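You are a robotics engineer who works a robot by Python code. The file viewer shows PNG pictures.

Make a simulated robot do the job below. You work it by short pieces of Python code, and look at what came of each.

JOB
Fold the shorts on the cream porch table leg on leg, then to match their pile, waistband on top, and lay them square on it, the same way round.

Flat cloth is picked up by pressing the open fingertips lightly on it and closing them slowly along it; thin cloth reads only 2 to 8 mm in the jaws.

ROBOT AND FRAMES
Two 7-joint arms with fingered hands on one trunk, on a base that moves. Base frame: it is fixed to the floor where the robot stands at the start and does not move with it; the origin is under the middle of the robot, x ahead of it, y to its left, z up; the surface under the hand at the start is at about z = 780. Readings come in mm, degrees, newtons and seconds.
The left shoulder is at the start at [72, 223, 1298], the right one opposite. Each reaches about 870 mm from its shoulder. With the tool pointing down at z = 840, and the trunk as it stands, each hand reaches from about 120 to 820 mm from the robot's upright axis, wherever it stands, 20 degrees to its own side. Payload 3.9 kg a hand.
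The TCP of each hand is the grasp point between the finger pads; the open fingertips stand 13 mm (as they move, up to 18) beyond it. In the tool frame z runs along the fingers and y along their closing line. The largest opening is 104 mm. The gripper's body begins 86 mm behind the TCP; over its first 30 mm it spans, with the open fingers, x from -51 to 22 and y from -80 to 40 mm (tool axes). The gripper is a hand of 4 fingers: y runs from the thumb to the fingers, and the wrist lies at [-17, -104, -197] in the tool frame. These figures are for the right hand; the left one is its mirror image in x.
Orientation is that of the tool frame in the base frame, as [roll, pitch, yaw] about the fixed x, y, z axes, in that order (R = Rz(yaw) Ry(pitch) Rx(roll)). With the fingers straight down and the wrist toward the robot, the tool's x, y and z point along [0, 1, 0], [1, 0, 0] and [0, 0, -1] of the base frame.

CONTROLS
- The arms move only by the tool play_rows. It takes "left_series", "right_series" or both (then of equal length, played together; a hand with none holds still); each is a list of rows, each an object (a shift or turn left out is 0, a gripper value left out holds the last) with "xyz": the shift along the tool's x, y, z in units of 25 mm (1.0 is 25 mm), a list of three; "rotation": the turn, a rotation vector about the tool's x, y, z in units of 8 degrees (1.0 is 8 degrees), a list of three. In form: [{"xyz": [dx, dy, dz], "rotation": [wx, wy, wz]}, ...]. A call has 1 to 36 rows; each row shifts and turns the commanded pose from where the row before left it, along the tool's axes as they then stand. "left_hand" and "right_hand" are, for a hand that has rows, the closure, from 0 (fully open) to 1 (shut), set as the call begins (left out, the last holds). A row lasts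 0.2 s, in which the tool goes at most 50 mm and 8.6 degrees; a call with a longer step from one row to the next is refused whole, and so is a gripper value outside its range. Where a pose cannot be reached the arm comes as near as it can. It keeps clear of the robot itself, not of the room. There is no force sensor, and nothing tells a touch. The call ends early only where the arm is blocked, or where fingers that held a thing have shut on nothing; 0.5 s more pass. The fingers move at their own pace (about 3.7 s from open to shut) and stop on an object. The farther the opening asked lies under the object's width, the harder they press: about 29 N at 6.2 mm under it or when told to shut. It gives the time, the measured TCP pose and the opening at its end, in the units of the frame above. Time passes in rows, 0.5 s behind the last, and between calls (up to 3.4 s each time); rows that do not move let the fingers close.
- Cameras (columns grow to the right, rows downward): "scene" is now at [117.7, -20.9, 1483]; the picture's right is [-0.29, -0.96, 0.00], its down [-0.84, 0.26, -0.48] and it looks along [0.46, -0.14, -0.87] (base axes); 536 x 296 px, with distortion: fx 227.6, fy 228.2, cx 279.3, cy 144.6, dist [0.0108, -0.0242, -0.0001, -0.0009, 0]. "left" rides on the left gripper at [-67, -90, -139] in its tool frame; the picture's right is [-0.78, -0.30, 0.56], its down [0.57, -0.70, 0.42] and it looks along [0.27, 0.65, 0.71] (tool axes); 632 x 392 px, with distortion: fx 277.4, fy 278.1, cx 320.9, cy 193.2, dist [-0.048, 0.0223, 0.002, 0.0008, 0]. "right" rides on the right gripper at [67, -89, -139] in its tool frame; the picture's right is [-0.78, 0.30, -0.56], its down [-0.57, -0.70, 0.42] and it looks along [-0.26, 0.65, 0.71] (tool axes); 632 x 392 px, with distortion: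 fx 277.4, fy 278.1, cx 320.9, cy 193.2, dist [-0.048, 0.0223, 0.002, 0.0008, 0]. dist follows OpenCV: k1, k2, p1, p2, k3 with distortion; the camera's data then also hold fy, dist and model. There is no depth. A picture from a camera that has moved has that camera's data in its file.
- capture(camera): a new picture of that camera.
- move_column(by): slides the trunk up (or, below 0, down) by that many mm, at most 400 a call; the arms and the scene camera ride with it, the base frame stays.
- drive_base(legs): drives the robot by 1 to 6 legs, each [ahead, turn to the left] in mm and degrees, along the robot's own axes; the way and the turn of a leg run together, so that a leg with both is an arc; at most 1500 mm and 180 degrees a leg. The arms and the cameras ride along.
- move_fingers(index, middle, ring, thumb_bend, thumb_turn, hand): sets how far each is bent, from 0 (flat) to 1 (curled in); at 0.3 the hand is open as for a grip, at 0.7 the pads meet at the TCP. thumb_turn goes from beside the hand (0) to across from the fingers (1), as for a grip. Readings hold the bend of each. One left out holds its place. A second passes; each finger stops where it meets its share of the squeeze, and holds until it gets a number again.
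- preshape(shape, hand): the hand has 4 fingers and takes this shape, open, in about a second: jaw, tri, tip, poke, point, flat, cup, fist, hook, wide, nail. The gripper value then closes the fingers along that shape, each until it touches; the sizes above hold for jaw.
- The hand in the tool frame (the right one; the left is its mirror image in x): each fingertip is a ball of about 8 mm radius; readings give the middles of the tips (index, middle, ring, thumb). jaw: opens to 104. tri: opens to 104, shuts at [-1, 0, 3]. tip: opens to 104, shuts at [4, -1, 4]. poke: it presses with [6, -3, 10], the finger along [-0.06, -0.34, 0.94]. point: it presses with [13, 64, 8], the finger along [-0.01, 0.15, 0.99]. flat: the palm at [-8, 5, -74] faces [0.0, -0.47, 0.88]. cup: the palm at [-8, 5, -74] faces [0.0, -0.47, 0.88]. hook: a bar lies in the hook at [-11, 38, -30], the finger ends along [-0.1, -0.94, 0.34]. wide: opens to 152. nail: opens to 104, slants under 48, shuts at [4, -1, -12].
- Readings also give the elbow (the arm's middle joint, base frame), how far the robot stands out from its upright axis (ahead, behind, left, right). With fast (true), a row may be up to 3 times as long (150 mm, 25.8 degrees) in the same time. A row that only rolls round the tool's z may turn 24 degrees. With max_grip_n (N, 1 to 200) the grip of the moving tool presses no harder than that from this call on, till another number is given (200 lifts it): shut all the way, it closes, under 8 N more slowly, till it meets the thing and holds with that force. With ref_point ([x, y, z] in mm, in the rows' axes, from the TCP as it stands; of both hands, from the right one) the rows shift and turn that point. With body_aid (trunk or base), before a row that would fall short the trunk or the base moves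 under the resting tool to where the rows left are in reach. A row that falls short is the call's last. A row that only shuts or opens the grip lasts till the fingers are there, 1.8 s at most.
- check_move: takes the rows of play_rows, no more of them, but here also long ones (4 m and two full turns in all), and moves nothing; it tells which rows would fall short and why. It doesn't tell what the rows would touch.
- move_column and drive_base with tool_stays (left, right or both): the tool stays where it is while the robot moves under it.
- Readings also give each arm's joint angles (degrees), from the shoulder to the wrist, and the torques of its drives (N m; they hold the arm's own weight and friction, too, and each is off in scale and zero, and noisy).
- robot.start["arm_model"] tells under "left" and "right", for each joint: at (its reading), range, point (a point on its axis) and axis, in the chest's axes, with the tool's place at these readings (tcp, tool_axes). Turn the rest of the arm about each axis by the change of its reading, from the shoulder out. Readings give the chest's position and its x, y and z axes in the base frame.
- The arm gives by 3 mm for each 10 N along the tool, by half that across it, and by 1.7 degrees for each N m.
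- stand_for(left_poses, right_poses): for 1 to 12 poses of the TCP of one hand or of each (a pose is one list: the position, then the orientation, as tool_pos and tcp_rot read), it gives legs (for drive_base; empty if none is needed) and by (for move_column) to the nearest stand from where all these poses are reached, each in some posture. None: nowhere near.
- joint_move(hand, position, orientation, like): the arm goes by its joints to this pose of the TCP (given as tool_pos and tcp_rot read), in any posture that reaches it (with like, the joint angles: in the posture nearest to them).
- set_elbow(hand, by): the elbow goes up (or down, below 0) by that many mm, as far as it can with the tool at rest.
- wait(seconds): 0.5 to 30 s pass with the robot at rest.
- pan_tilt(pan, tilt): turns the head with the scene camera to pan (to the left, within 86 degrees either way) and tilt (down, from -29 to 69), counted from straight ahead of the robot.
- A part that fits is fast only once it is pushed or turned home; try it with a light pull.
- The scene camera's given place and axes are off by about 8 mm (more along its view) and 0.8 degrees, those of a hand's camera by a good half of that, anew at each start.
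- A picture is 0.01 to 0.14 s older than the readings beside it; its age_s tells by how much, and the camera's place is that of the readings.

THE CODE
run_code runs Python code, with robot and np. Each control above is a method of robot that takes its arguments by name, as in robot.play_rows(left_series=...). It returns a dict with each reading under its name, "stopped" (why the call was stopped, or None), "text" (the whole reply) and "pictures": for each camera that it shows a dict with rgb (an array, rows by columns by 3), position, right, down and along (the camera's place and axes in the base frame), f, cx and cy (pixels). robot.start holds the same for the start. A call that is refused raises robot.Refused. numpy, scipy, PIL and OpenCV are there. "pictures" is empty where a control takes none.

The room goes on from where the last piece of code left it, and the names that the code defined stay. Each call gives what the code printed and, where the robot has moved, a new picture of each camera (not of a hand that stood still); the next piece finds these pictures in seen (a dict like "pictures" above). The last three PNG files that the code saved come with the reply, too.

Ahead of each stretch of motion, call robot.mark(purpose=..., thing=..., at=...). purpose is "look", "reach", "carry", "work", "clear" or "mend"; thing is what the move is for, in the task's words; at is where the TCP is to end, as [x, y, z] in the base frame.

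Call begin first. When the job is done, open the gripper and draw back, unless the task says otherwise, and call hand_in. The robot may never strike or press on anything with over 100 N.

Request:
begin()

```text
The code runs in /workdir/runs/start0.
time: 0.0
left_tool_pos: [416.5, 135.1, 1107.4]
left_tcp_rot: [179.6, 0.1, 90.0]
left_grip_width: 103.7
left_shape: jaw
left_bend: [0.3, 0.3, 0.3, 0.3, 0.98]
left_fingertips: [[-11.7, 58.4, 3.1], [11.1, 59.7, 4.0], [34.7, 59.6, 0.8], [-0.7, -60.4, 0.7]]
left_joint angles: [7.0, 1.4, -28.5, 144.1, -15.5, -115.8, 20.7]
left_joint torques: [6.22, -3.17, -0.36, 6.57, -0.64, 0.82, 0.05]
left_elbow: [132.1, 215.0, 1013.0]
right_tool_pos: [557.0, -244.3, 1104.0]
right_tcp_rot: [-180.0, 0.4, 89.6]
right_grip_width: 103.7
right_shape: jaw
right_bend: [0.3, 0.3, 0.3, 0.3, 0.98]
right_fingertips: [[11.7, 58.5, 3.6], [-11.4, 60.0, 4.5], [-34.7, 59.2, 0.6], [-0.5, -59.8, 1.1]]
right_joint angles: [23.5, 58.8, -20.6, 126.7, 41.3, -85.5, 48.1]
right_joint torques: [11.3, 7.17, 8.01, 3.31, -1.08, 0.55, 0.04]
right_elbow: [192.8, -456.0, 1169.0]
trunk travel left (down, up): [-750.0, 190.0]
robot x, y, heading: [1.5, 0.6, -0.1]
stands out: [630.0, 240.0, 290.0, 530.0]
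chest position: [0.4, -0.2, 1297.5]
chest axes: [[1.0, 0.0, -0.0001], [0.0, 1.0, 0.0001], [0.0001, -0.0001, 1.0]]
head pan, tilt: [-17.2, 61.0]
at 0 s; pictures: scene, right, left
```

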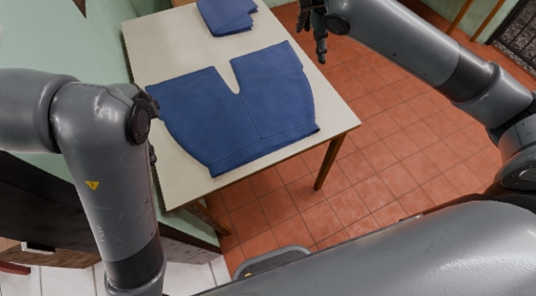

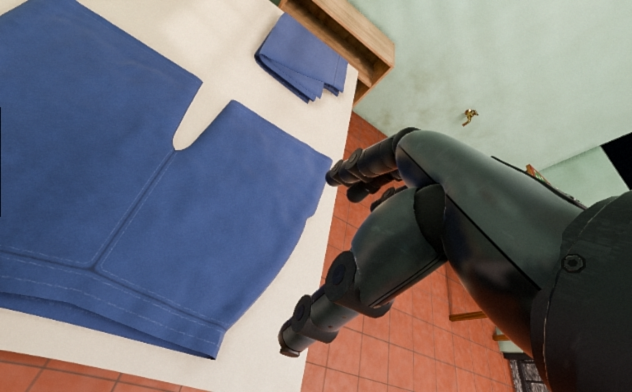

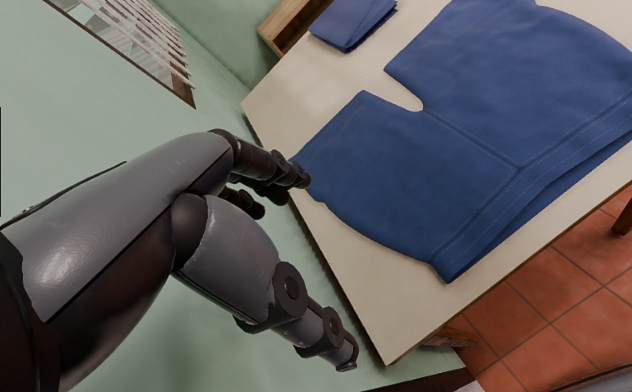

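```python
import numpy as np, cv2
from PIL import Image
S=robot.start
print(S.keys())
for k,v in S['pictures'].items():
    print(k,{a:(b if a!='rgb' else b.shape) for a,b in v.items()})
print(S['arm_model'])
def save(name,img,scale=1):
    im=Image.fromarray(img)
    if scale!=1: im=im.resize((int(im.width*scale),int(im.height*scale)),Image.LANCZOS)
    im.save(name)
for k in ['scene','left','right']:
    save(k+'_big.png',S['pictures'][k]['rgb'],3 if k=='scene' else 2.5)
```

```text
dict_keys(['stopped', 'text', 'time', 'left_tool_pos', 'left_tcp_rot', 'left_grip_width', 'left_shape', 'left_bend', 'left_fingertips', 'left_joint angles', 'left_joint torques', 'left_elbow', 'right_tool_pos', 'right_tcp_rot', 'right_grip_width', 'right_shape', 'right_bend', 'right_fingertips', 'right_joint angles', 'right_joint torques', 'right_elbow', 'trunk travel left (down, up)', 'robot x, y, heading', 'stands out', 'chest position', 'chest axes', 'head pan, tilt', 'pictures', 'arm_model'])
scene {'position': array([ 117.7,  -20.9, 1483. ]), 'right': array([-0.2949, -0.9555,  0.    ]), 'down': array([-0.8356,  0.258 , -0.4849]), 'along': array([ 0.4634, -0.143 , -0.8746]), 'f': 227.6, 'cx': 279.3, 'cy': 144.6, 'fy': 228.2, 'dist': array([ 0.0108, -0.0242, -0.0001, -0.0009,  0.    ]), 'model': 'radial', 'age_s': 0.072, 'rgb': (296, 536, 3)}
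right {'position': array([ 467.2, -177.5, 1243.2]), 'right': array([ 0.2906, -0.7754,  0.5606]), 'down': array([-0.7043, -0.57  , -0.4231]), 'along': array([ 0.6476, -0.2719, -0.7118]), 'f': 277.4, 'cx': 320.9, 'cy': 193.2, 'fy': 278.1, 'dist': array([-0.048 ,  0.0223,  0.002 ,  0.0008,  0.    ]), 'model': 'radial', 'age_s': 0.094, 'rgb': (392, 632, 3)}
left {'position': array([ 326.6,   67. , 1245.8]), 'right': array([-0.2915, -0.7756, -0.56  ]), 'down': array([-0.6982,  0.5727, -0.4297]), 'along': array([ 0.6539,  0.2657, -0.7084]), 'f': 277.4, 'cx': 320.9, 'cy': 193.2, 'fy': 278.1, 'dist': array([-0.048 ,  0.0223,  0.002 ,  0.0008,  0.    ]), 'model': 'radial', 'age_s': 0.067, 'rgb': (392, 632, 3)}
{'left': {'at': [7.03, 1.45, -28.5, 144.14, -15.52, -115.75, 20.67], 'range': [[-66.0, 170.0], [-23.0, 147.0], [-147.0, 147.0], [2.0, 144.0], [-164.0, 164.0], [-115.0, 115.0], [-172.0, 172.0]], 'point': [[69.8, 153.6, 0.1], [72.3, 223.1, 0.2], [82.6, 225.1, -85.9], [131.9, 214.6, -284.2], [199.0, 168.2, -205.8], [310.3, 152.5, 5.9], [343.7, 152.4, -37.8]], 'axis': [[0.0, -0.9554, -0.2954], [0.9925, -0.0362, 0.117], [-0.1179, -0.023, 0.9928], [-0.5028, -0.8607, -0.0797], [-0.4061, 0.3166, -0.8572], [-0.2803, -0.936, -0.2129], [-0.607, 0.001, 0.7947]], 'slides': [False, False, False, False, False, False, False], 'tcp': [416.1, 135.4, -189.9], 'tool_axes': [[-0.0002, 1.0, -0.0014], [1.0, 0.0002, 0.0064], [0.0064, -0.0014, -1.0]]}, 'right': {'at': [23.52, 58.85, -20.63, 126.74, 41.35, -85.48, 48.06], 'range': [[-66.0, 170.0], [-23.0, 147.0], [-147.0, 147.0], [2.0, 144.0], [-164.0, 164.0], [-115.0, 115.0], [-172.0, 172.0]], 'point': [[69.8, -153.4, 0.1], [78.0, -222.4, 1.7], [103.9, -295.1, -38.0], [192.6, -455.7, -128.5], [280.4, -389.7, -101.7], [452.1, -259.3, 3.3], [485.2, -259.8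, -40.6]], 'axis': [[0.0, -0.9553, 0.2956], [-0.9168, -0.118, -0.3814], [0.2983, -0.8375, -0.4579], [0.0746, -0.4578, 0.8859], [0.5841, 0.7401, 0.3333], [0.5899, -0.6691, 0.452], [0.6018, -0.0088, -0.7986]], 'slides': [False, False, False, False, False, False, False], 'tcp': [556.6, -244.5, -193.3], 'tool_axes': [[0.0063, 1.0, -0.0064], [1.0, -0.0063, 0.0], [0.0, -0.0064, -1.0]]}}
at 0 s; pictures: scene_big.png, left_big.png, right_big.png
```

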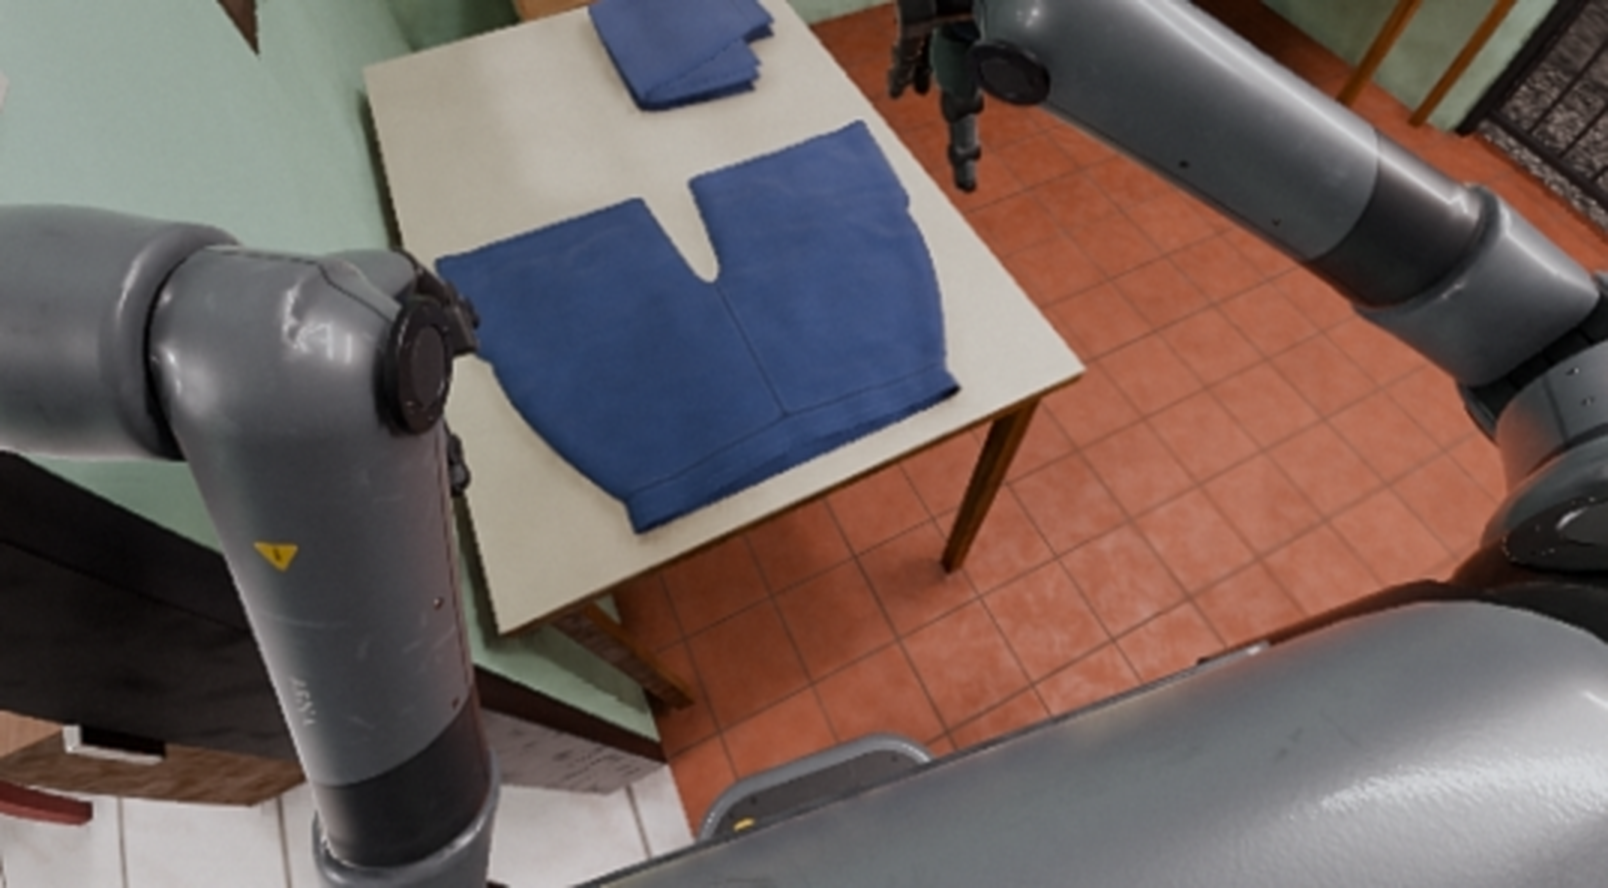

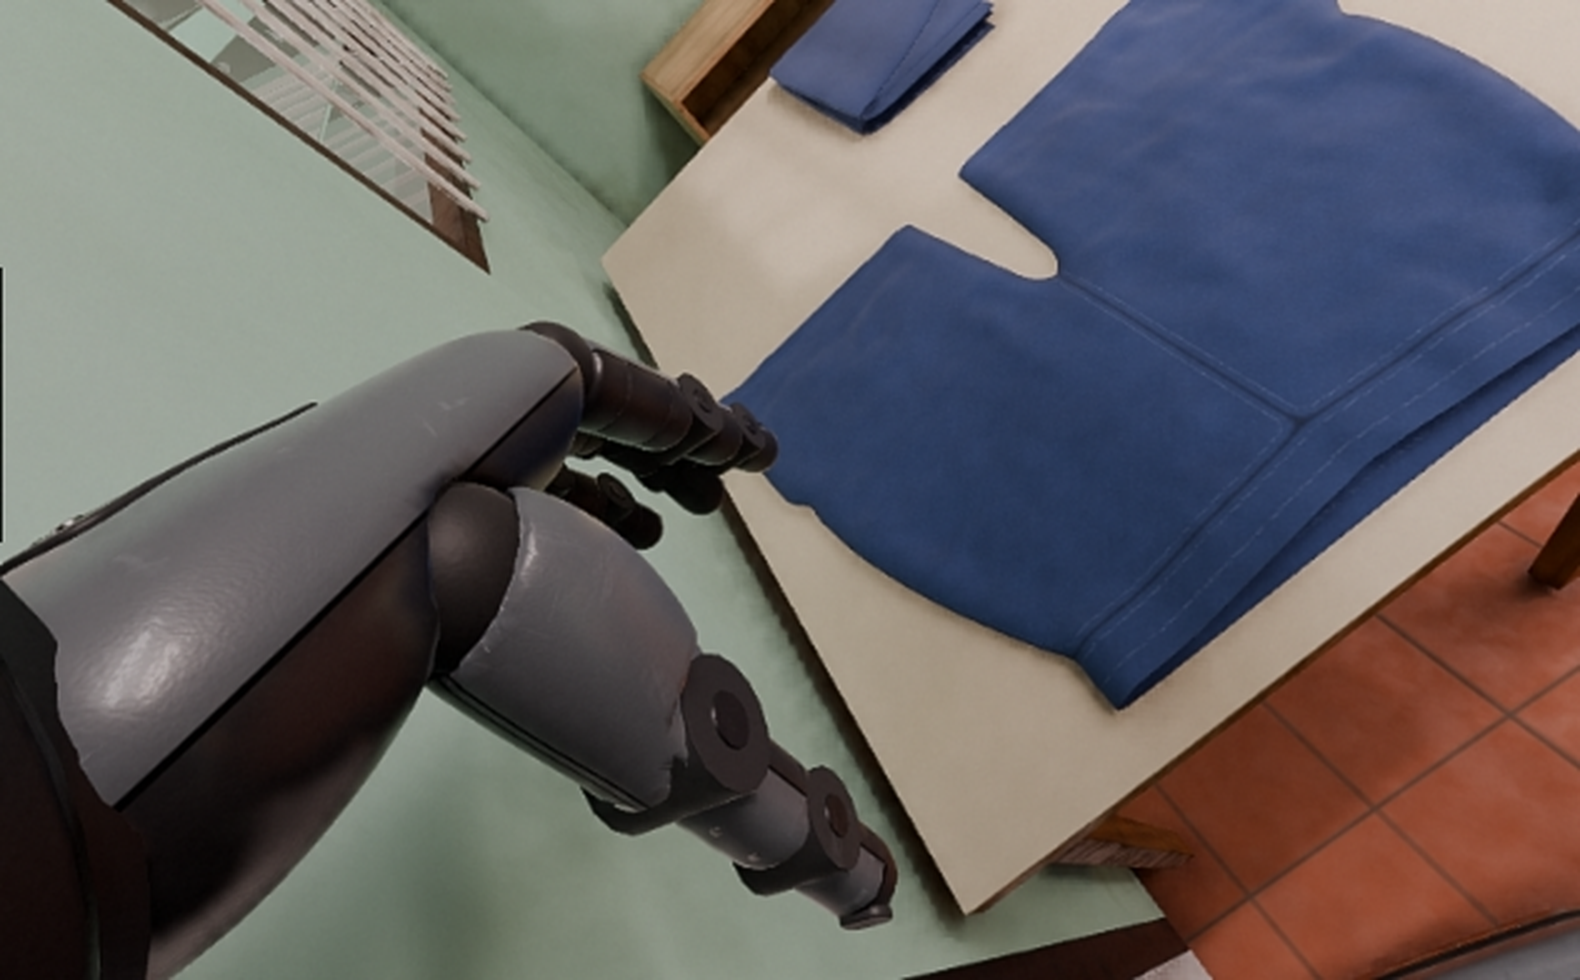

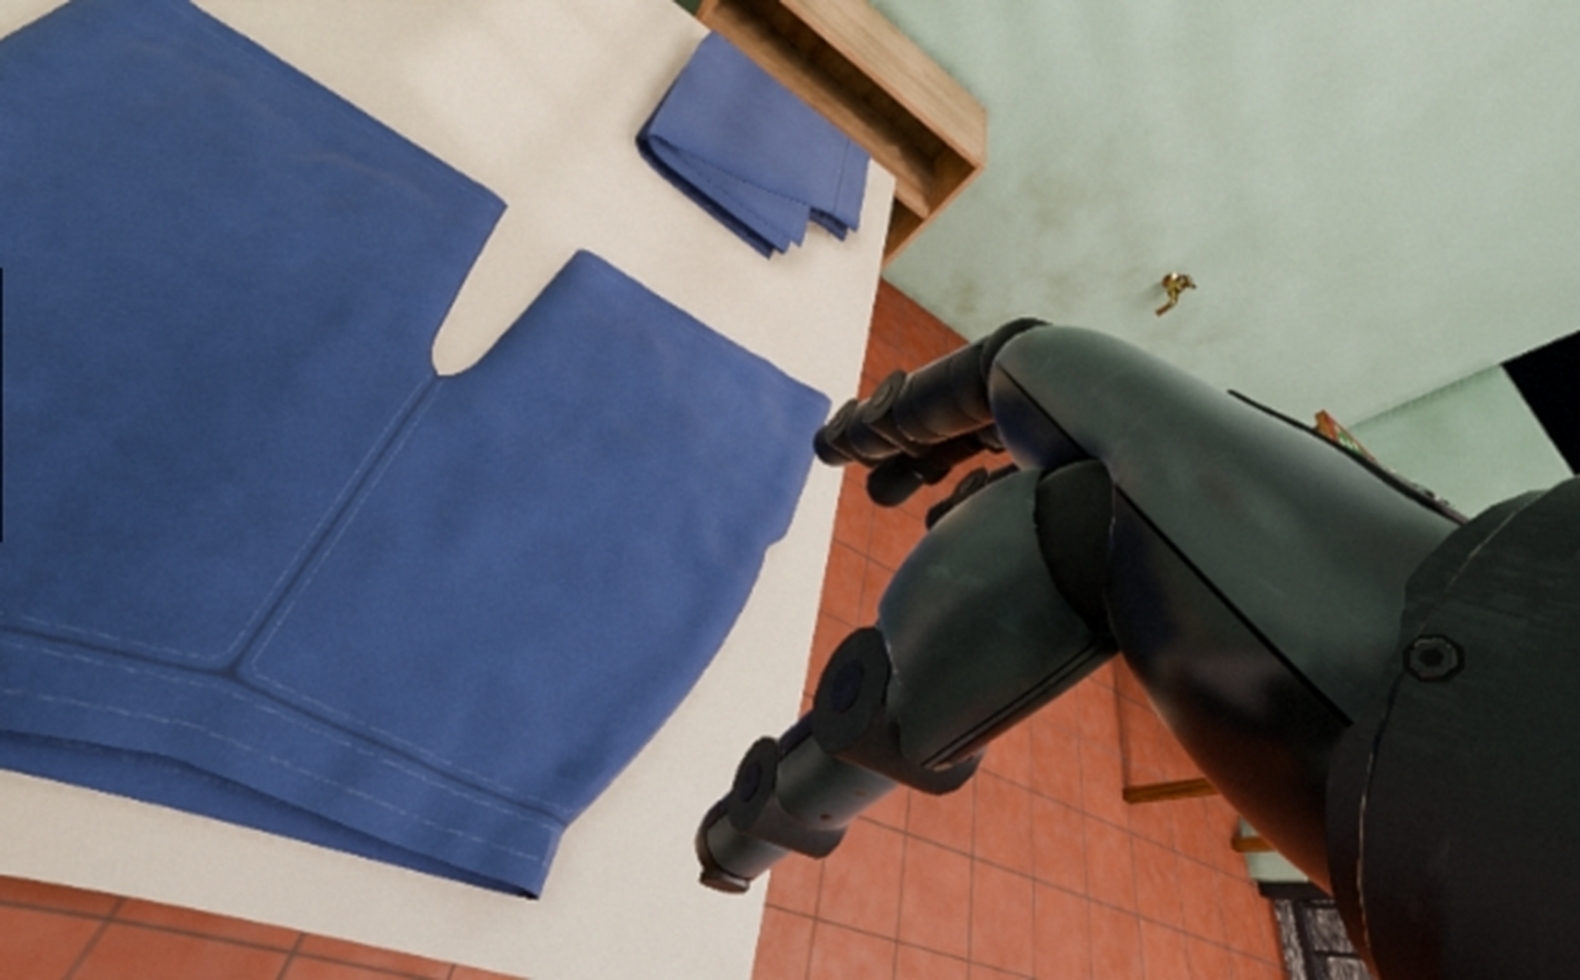

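```python
def proj(pic,P):
    P=np.asarray(P,float); d=P-np.asarray(pic['position'])
    x=d@np.asarray(pic['right']); y=d@np.asarray(pic['down']); z=d@np.asarray(pic['along'])
    zz=np.where(z>1,z,np.nan)
    x=x/zz;y=y/zz
    k1,k2,p1,p2,k3=pic['dist']; r2=x*x+y*y
    rad=1+k1*r2+k2*r2**2+k3*r2**3
    xd=x*rad+2*p1*x*y+p2*(r2+2*x*x); yd=y*rad+p1*(r2+2*y*y)+2*p2*x*y
    bad=r2>2.6
    u=pic['f']*xd+pic['cx']; v=pic['fy']*yd+pic['cy']
    u=np.where(bad,np.nan,u)
    return np.stack([u,v],-1)
def ray(pic,u,v):
    K=np.array([[pic['f'],0,pic['cx']],[0,pic['fy'],pic['cy']],[0,0,1.]])
    p=cv2.undistortPointsIter(np.array([[[u,v]]],float),K,np.asarray(pic['dist'],float),None,None,(3,100,1e-9))[0,0]
    d=p[0]*np.asarray(pic['right'])+p[1]*np.asarray(pic['down'])+np.asarray(pic['along'])
    return np.asarray(pic['position'],float),d/np.linalg.norm(d)
def hit(pic,u,v,z=780):
    o,d=ray(pic,u,v); return o+d*(z-o[2])/d[2]
def tri(obs):
    A=np.zeros((3,3));b=np.zeros(3);R=[]
    for pic,u,v in obs:
        o,d=ray(pic,u,v); M=np.eye(3)-np.outer(d,d); A+=M;b+=M@o;R.append((o,M))
    p=np.linalg.solve(A,b)
    return p,[round(float(np.linalg.norm(M@(p-o))),1) for o,M in R]
def ortho(pic,z=780,xr=(250,1300),yr=(-450,550),s=1.0,grid=100):
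    xs=np.arange(xr[1],xr[0],-1/s); ys=np.arange(yr[1],yr[0],-1/s)
    X,Y=np.meshgrid(xs,ys,indexing='ij')
    uv=proj(pic,np.stack([X,Y,np.full_like(X,z,dtype=float)],-1)); uv=np.nan_to_num(uv,nan=-100).astype(np.float32)
    im=cv2.remap(pic['rgb'],uv[...,0],uv[...,1],cv2.INTER_CUBIC)
    if grid:
        ov=im.copy()
        for x in range(int(np.ceil(xr[0]/grid)*grid),int(xr[1]),grid):
            r=int((xr[1]-x)*s); cv2.line(ov,(0,r),(im.shape[1],r),(255,255,0),1); cv2.putText(im,str(x),(2,r-2),0,0.45,(255,0,0),1);cv2.putText(ov,str(x),(2,r-2),0,0.45,(255,0,0),1)
        for y in range(int(np.ceil(yr[0]/grid)*grid),int(yr[1]),grid):
            c=int((yr[1]-y)*s); cv2.line(ov,(c,0),(c,im.shape[0]),(255,255,0),1); cv2.putText(im,str(y),(c+2,12),0,0.45,(255,0,0),1);cv2.putText(ov,str(y),(c+2,12),0,0.45,(255,0,0),1)
        im=cv2.addWeighted(im,0.7,ov,0.3,0)
    return im
P0=S['pictures']
for k in P0: save('o_'+k+'.png',ortho(P0[k]))
sc,L,R=P0['scene'],P0['left'],P0['right']
def f(p,s): return ((p[0]+.5)/s-.5,(p[1]+.5)/s-.5)
for name,a,b,c in [('crotch',(713,282),(1055,274),(440,376)),('Lin',(641,198),(908,226),(507,205)),('Rin',(689,180),(960,175),(582,250)),('band',(785,413),(1298,421),(232,673))]:
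    print(name,tri([(sc,*f(a,3)),(L,*f(b,2.5)),(R,*f(c,2.5))]),tri([(L,*f(b,2.5)),(R,*f(c,2.5))]))
print(tri([(sc,*f((364,69),3)),(L,*f((602,260),2.5))]),tri([(sc,*f((500,634),3)),(L,*f((967,914),2.5))]))
```

```text
crotch (array([785.8605075 , -51.42266704, 759.10467527]), [7.6, 9.6, 9.9]) (array([783.84460919, -55.25783884, 763.72103282]), [8.9, 8.9])
Lin (array([983.24821343,  17.1607106 , 755.20111492]), [8.0, 10.7, 10.4]) (array([978.99168367,  12.60645668, 760.50664603]), [9.7, 9.7])
Rin (array([990.01616174, -58.53633521, 761.40870491]), [6.9, 9.0, 10.5]) (array([987.52494007, -62.05789276, 763.94345102]), [9.1, 9.1])
band (array([547.83852521, -89.50535401, 764.29438005]), [5.2, 5.2, 6.9]) (array([547.66496859, -92.12963782, 766.11934991]), [5.5, 5.5])
(array([1253.3427344 ,  365.83991704,  858.54389199]), [4.9, 4.9]) (array([397.81956412, 284.58957693, 705.94606898]), [4.2, 4.2])
at 0 s; pictures: o_scene.png, o_right.png, o_left.png
```

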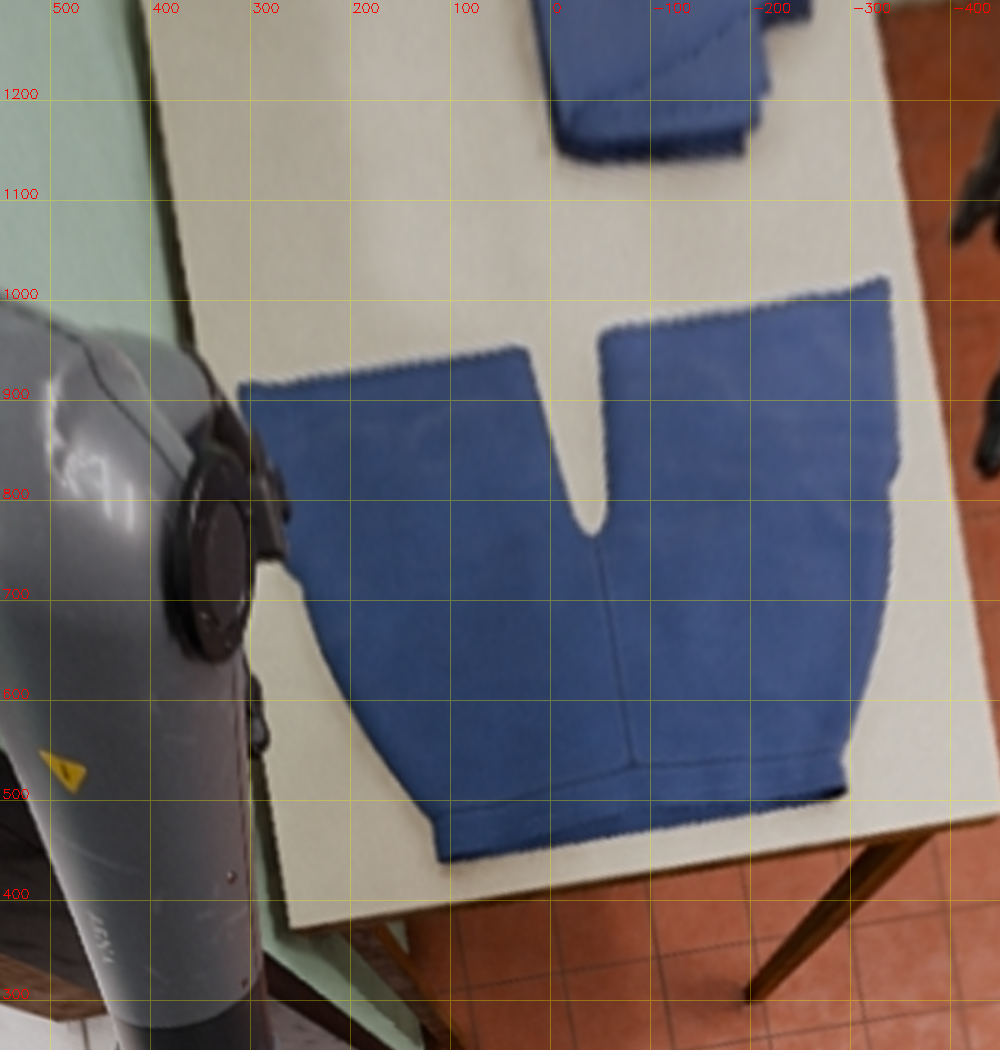

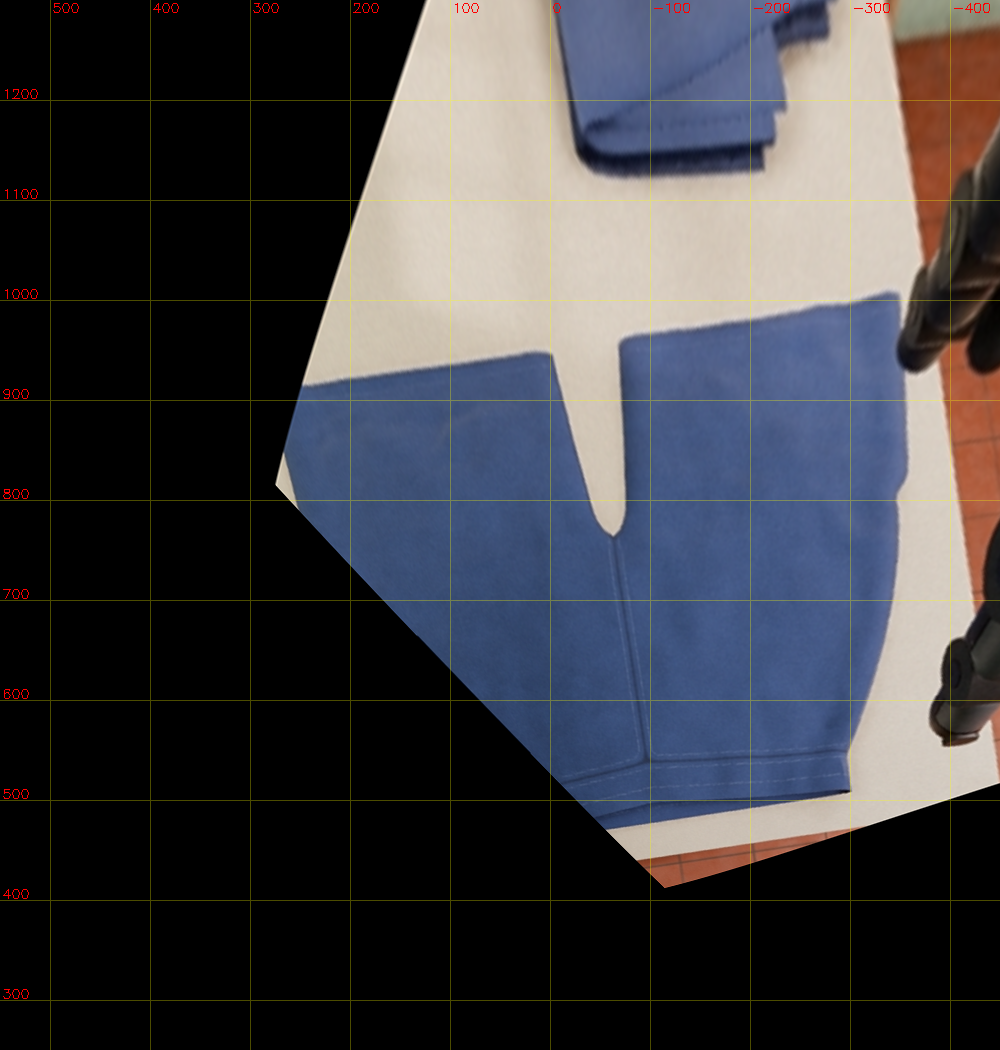

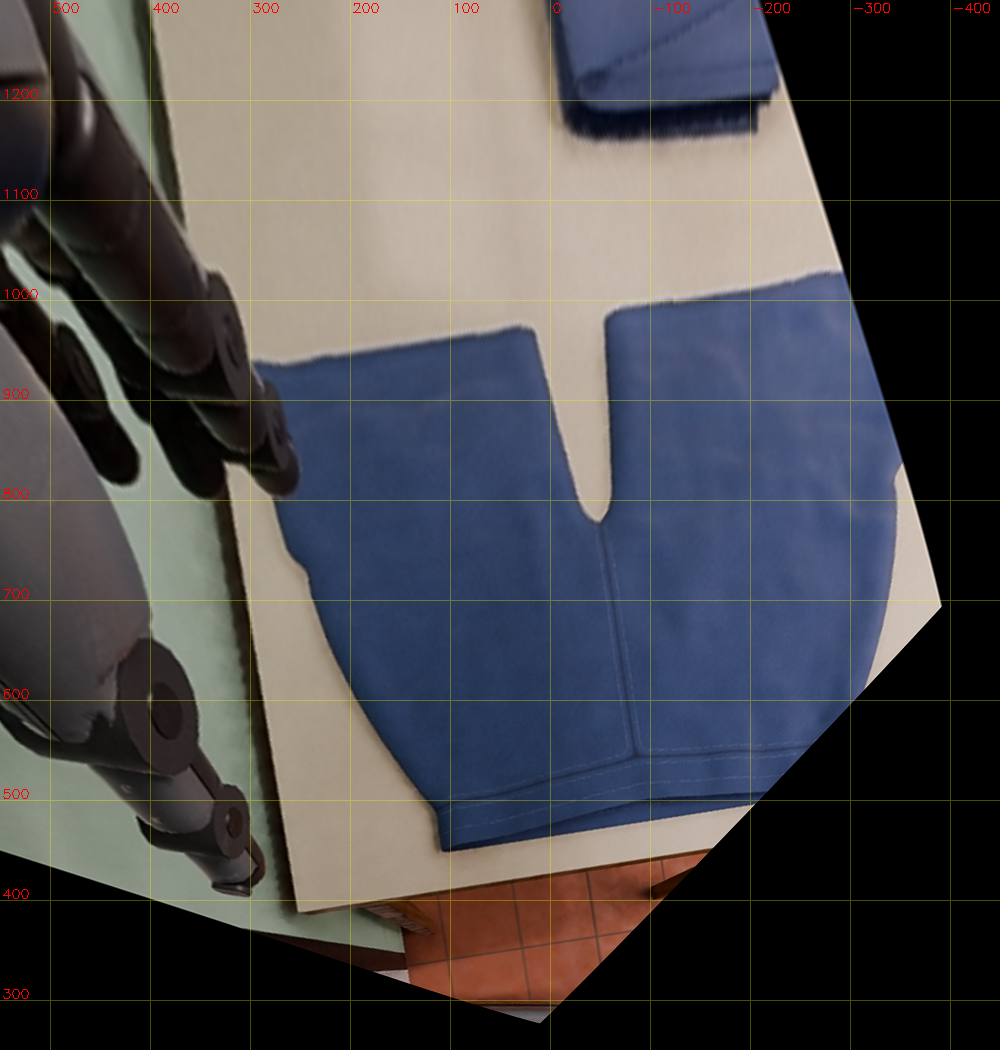

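```python
save('a.png',R['rgb'][0:120,240:380],9)
save('b.png',ortho(R,z=800,xr=(1000,1550),yr=(-420,150),s=2))
save('c.png',L['rgb'][0:70,295:415],10)
```

```text
at 0 s; pictures: a.png, b.png, c.png
```

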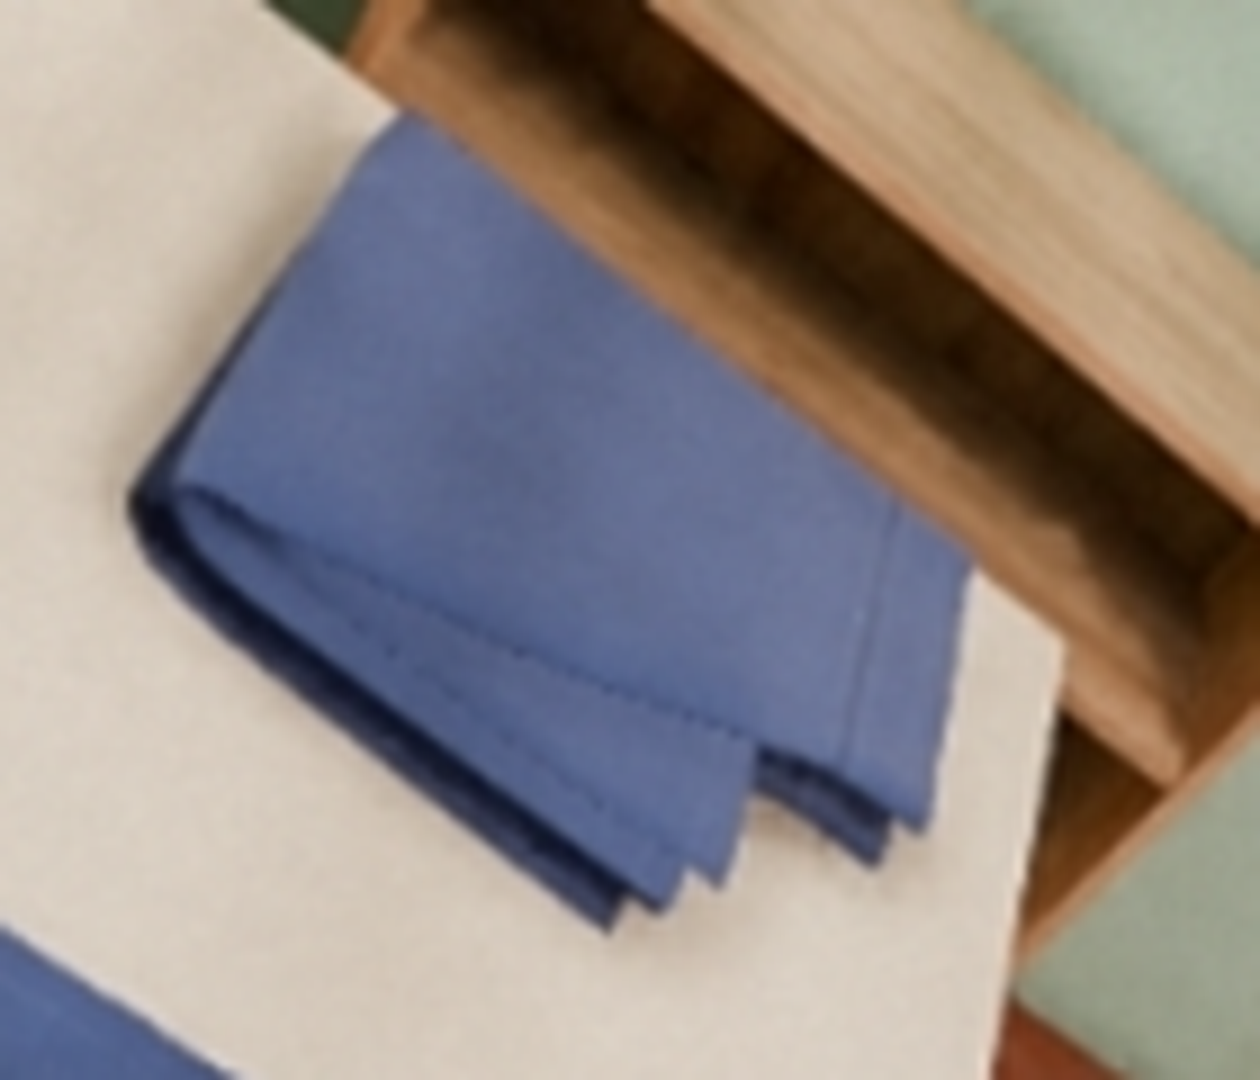

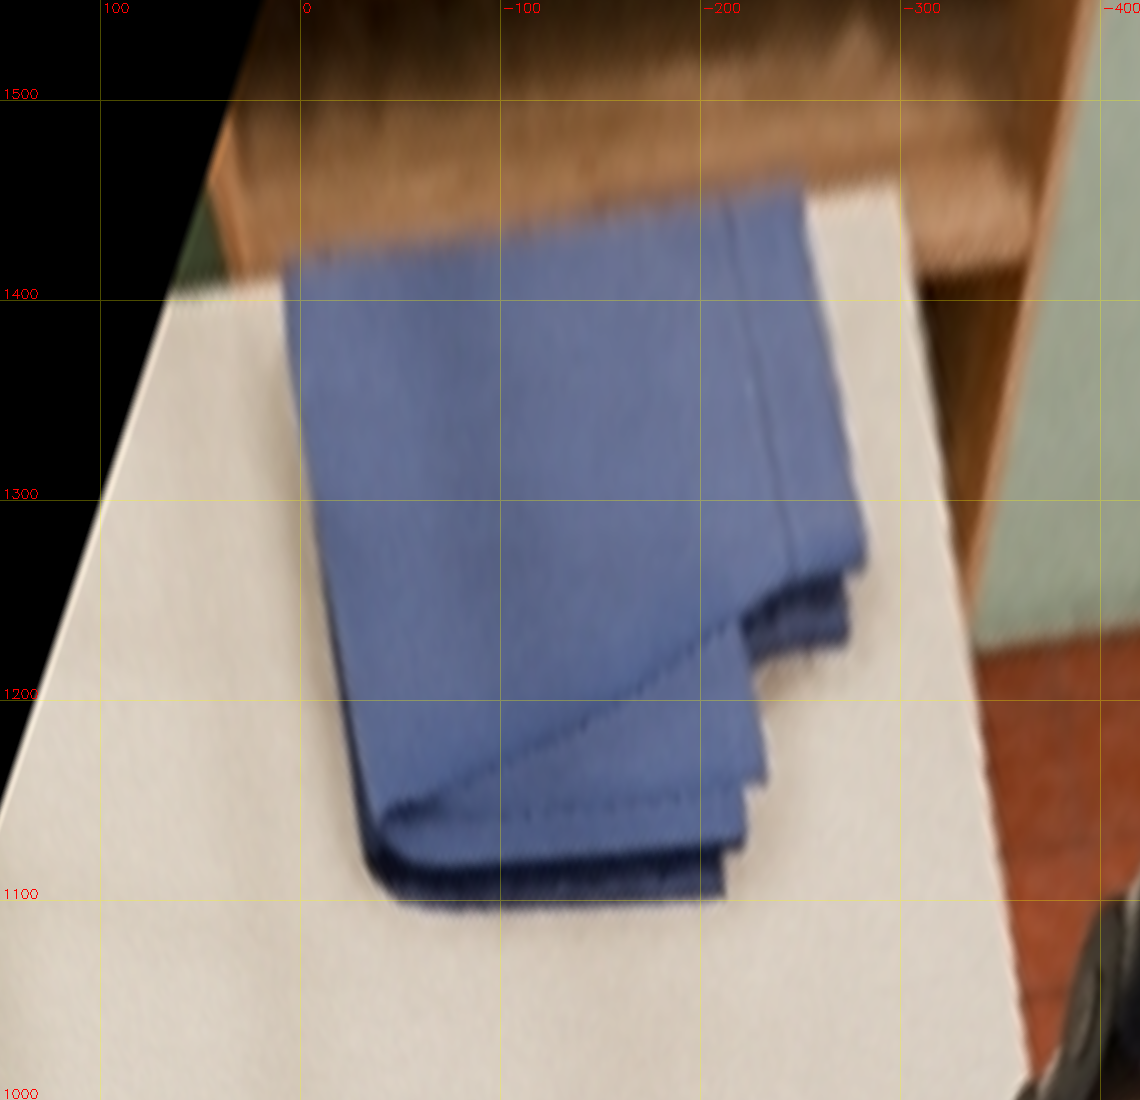

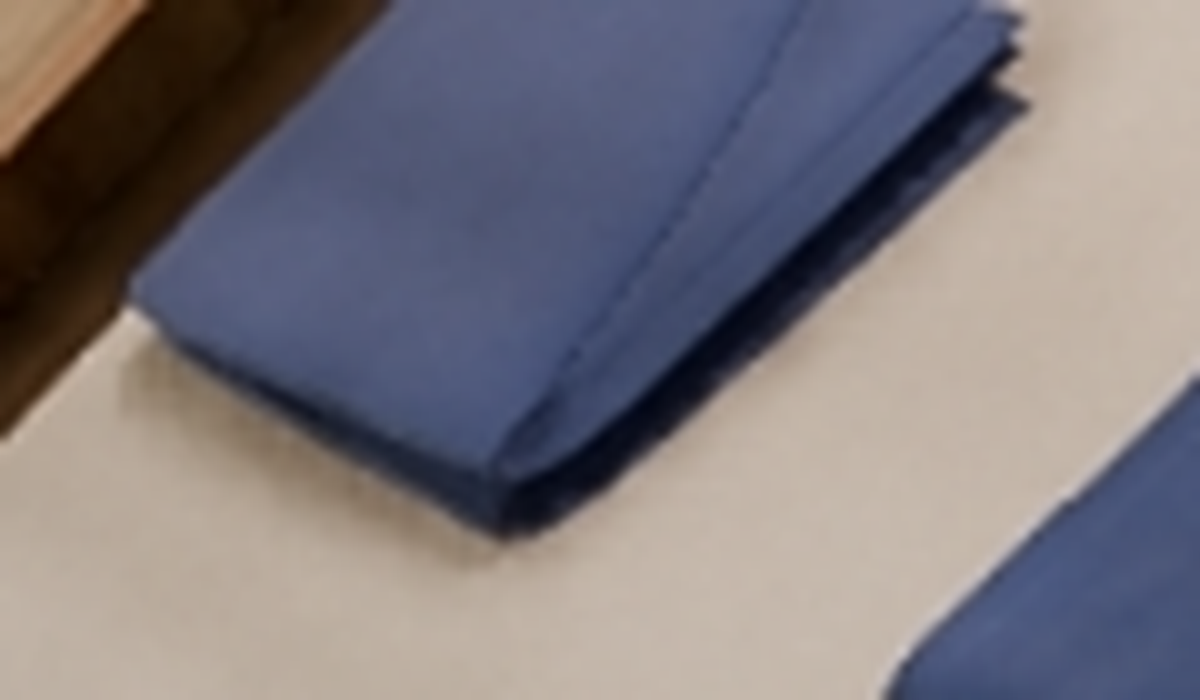

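```python
robot.mark(purpose="look",thing="floor beside the porch table",at=[557,-244,1104])
r=robot.pan_tilt(pan=-55,tilt=52)
print(r['text'])
p1=robot.capture(camera='scene')['pictures']['scene']
save('a.png',p1['rgb'],3)
save('b.png',ortho(p1,z=0,xr=(-800,2200),yr=(-2200,800),s=0.35,grid=200))
save('c.png',ortho(sc,z=0,xr=(-800,2200),yr=(-2200,800),s=0.35,grid=200))
```

```text
time: 1.4
left_tool_pos: [416.5, 135.1, 1107.4]
left_tcp_rot: [179.6, 0.1, 90.0]
left_grip_width: 103.7
left_shape: jaw
left_bend: [0.3, 0.3, 0.3, 0.3, 0.98]
left_fingertips: [[-11.7, 58.4, 3.1], [11.1, 59.7, 4.0], [34.7, 59.6, 0.8], [-0.7, -60.4, 0.7]]
left_joint angles: [7.0, 1.4, -28.5, 144.1, -15.5, -115.8, 20.7]
left_joint torques: [6.28, -3.26, -0.37, 6.57, -0.65, 0.86, 0.02]
left_elbow: [132.1, 215.0, 1013.0]
right_tool_pos: [557.0, -244.3, 1104.0]
right_tcp_rot: [-180.0, 0.4, 89.6]
right_grip_width: 103.7
right_shape: jaw
right_bend: [0.3, 0.3, 0.3, 0.3, 0.98]
right_fingertips: [[11.7, 58.5, 3.6], [-11.4, 60.0, 4.5], [-34.7, 59.2, 0.6], [-0.5, -59.8, 1.1]]
right_joint angles: [23.5, 58.8, -20.6, 126.7, 41.3, -85.5, 48.1]
right_joint torques: [11.32, 7.2, 8.02, 3.34, -1.08, 0.54, 0.06]
right_elbow: [192.8, -456.0, 1169.0]
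trunk travel left (down, up): [-750.0, 190.0]
robot x, y, heading: [1.5, 0.6, -0.1]
stands out: [630.0, 240.0, 290.0, 530.0]
chest position: [0.4, -0.2, 1297.5]
chest axes: [[1.0, 0.0, -0.0001], [0.0, 1.0, 0.0001], [0.0001, -0.0001, 1.0]]
head pan, tilt: [-54.9, 52.0]
at 1 s; pictures: scene, a.png, b.png, c.png
```

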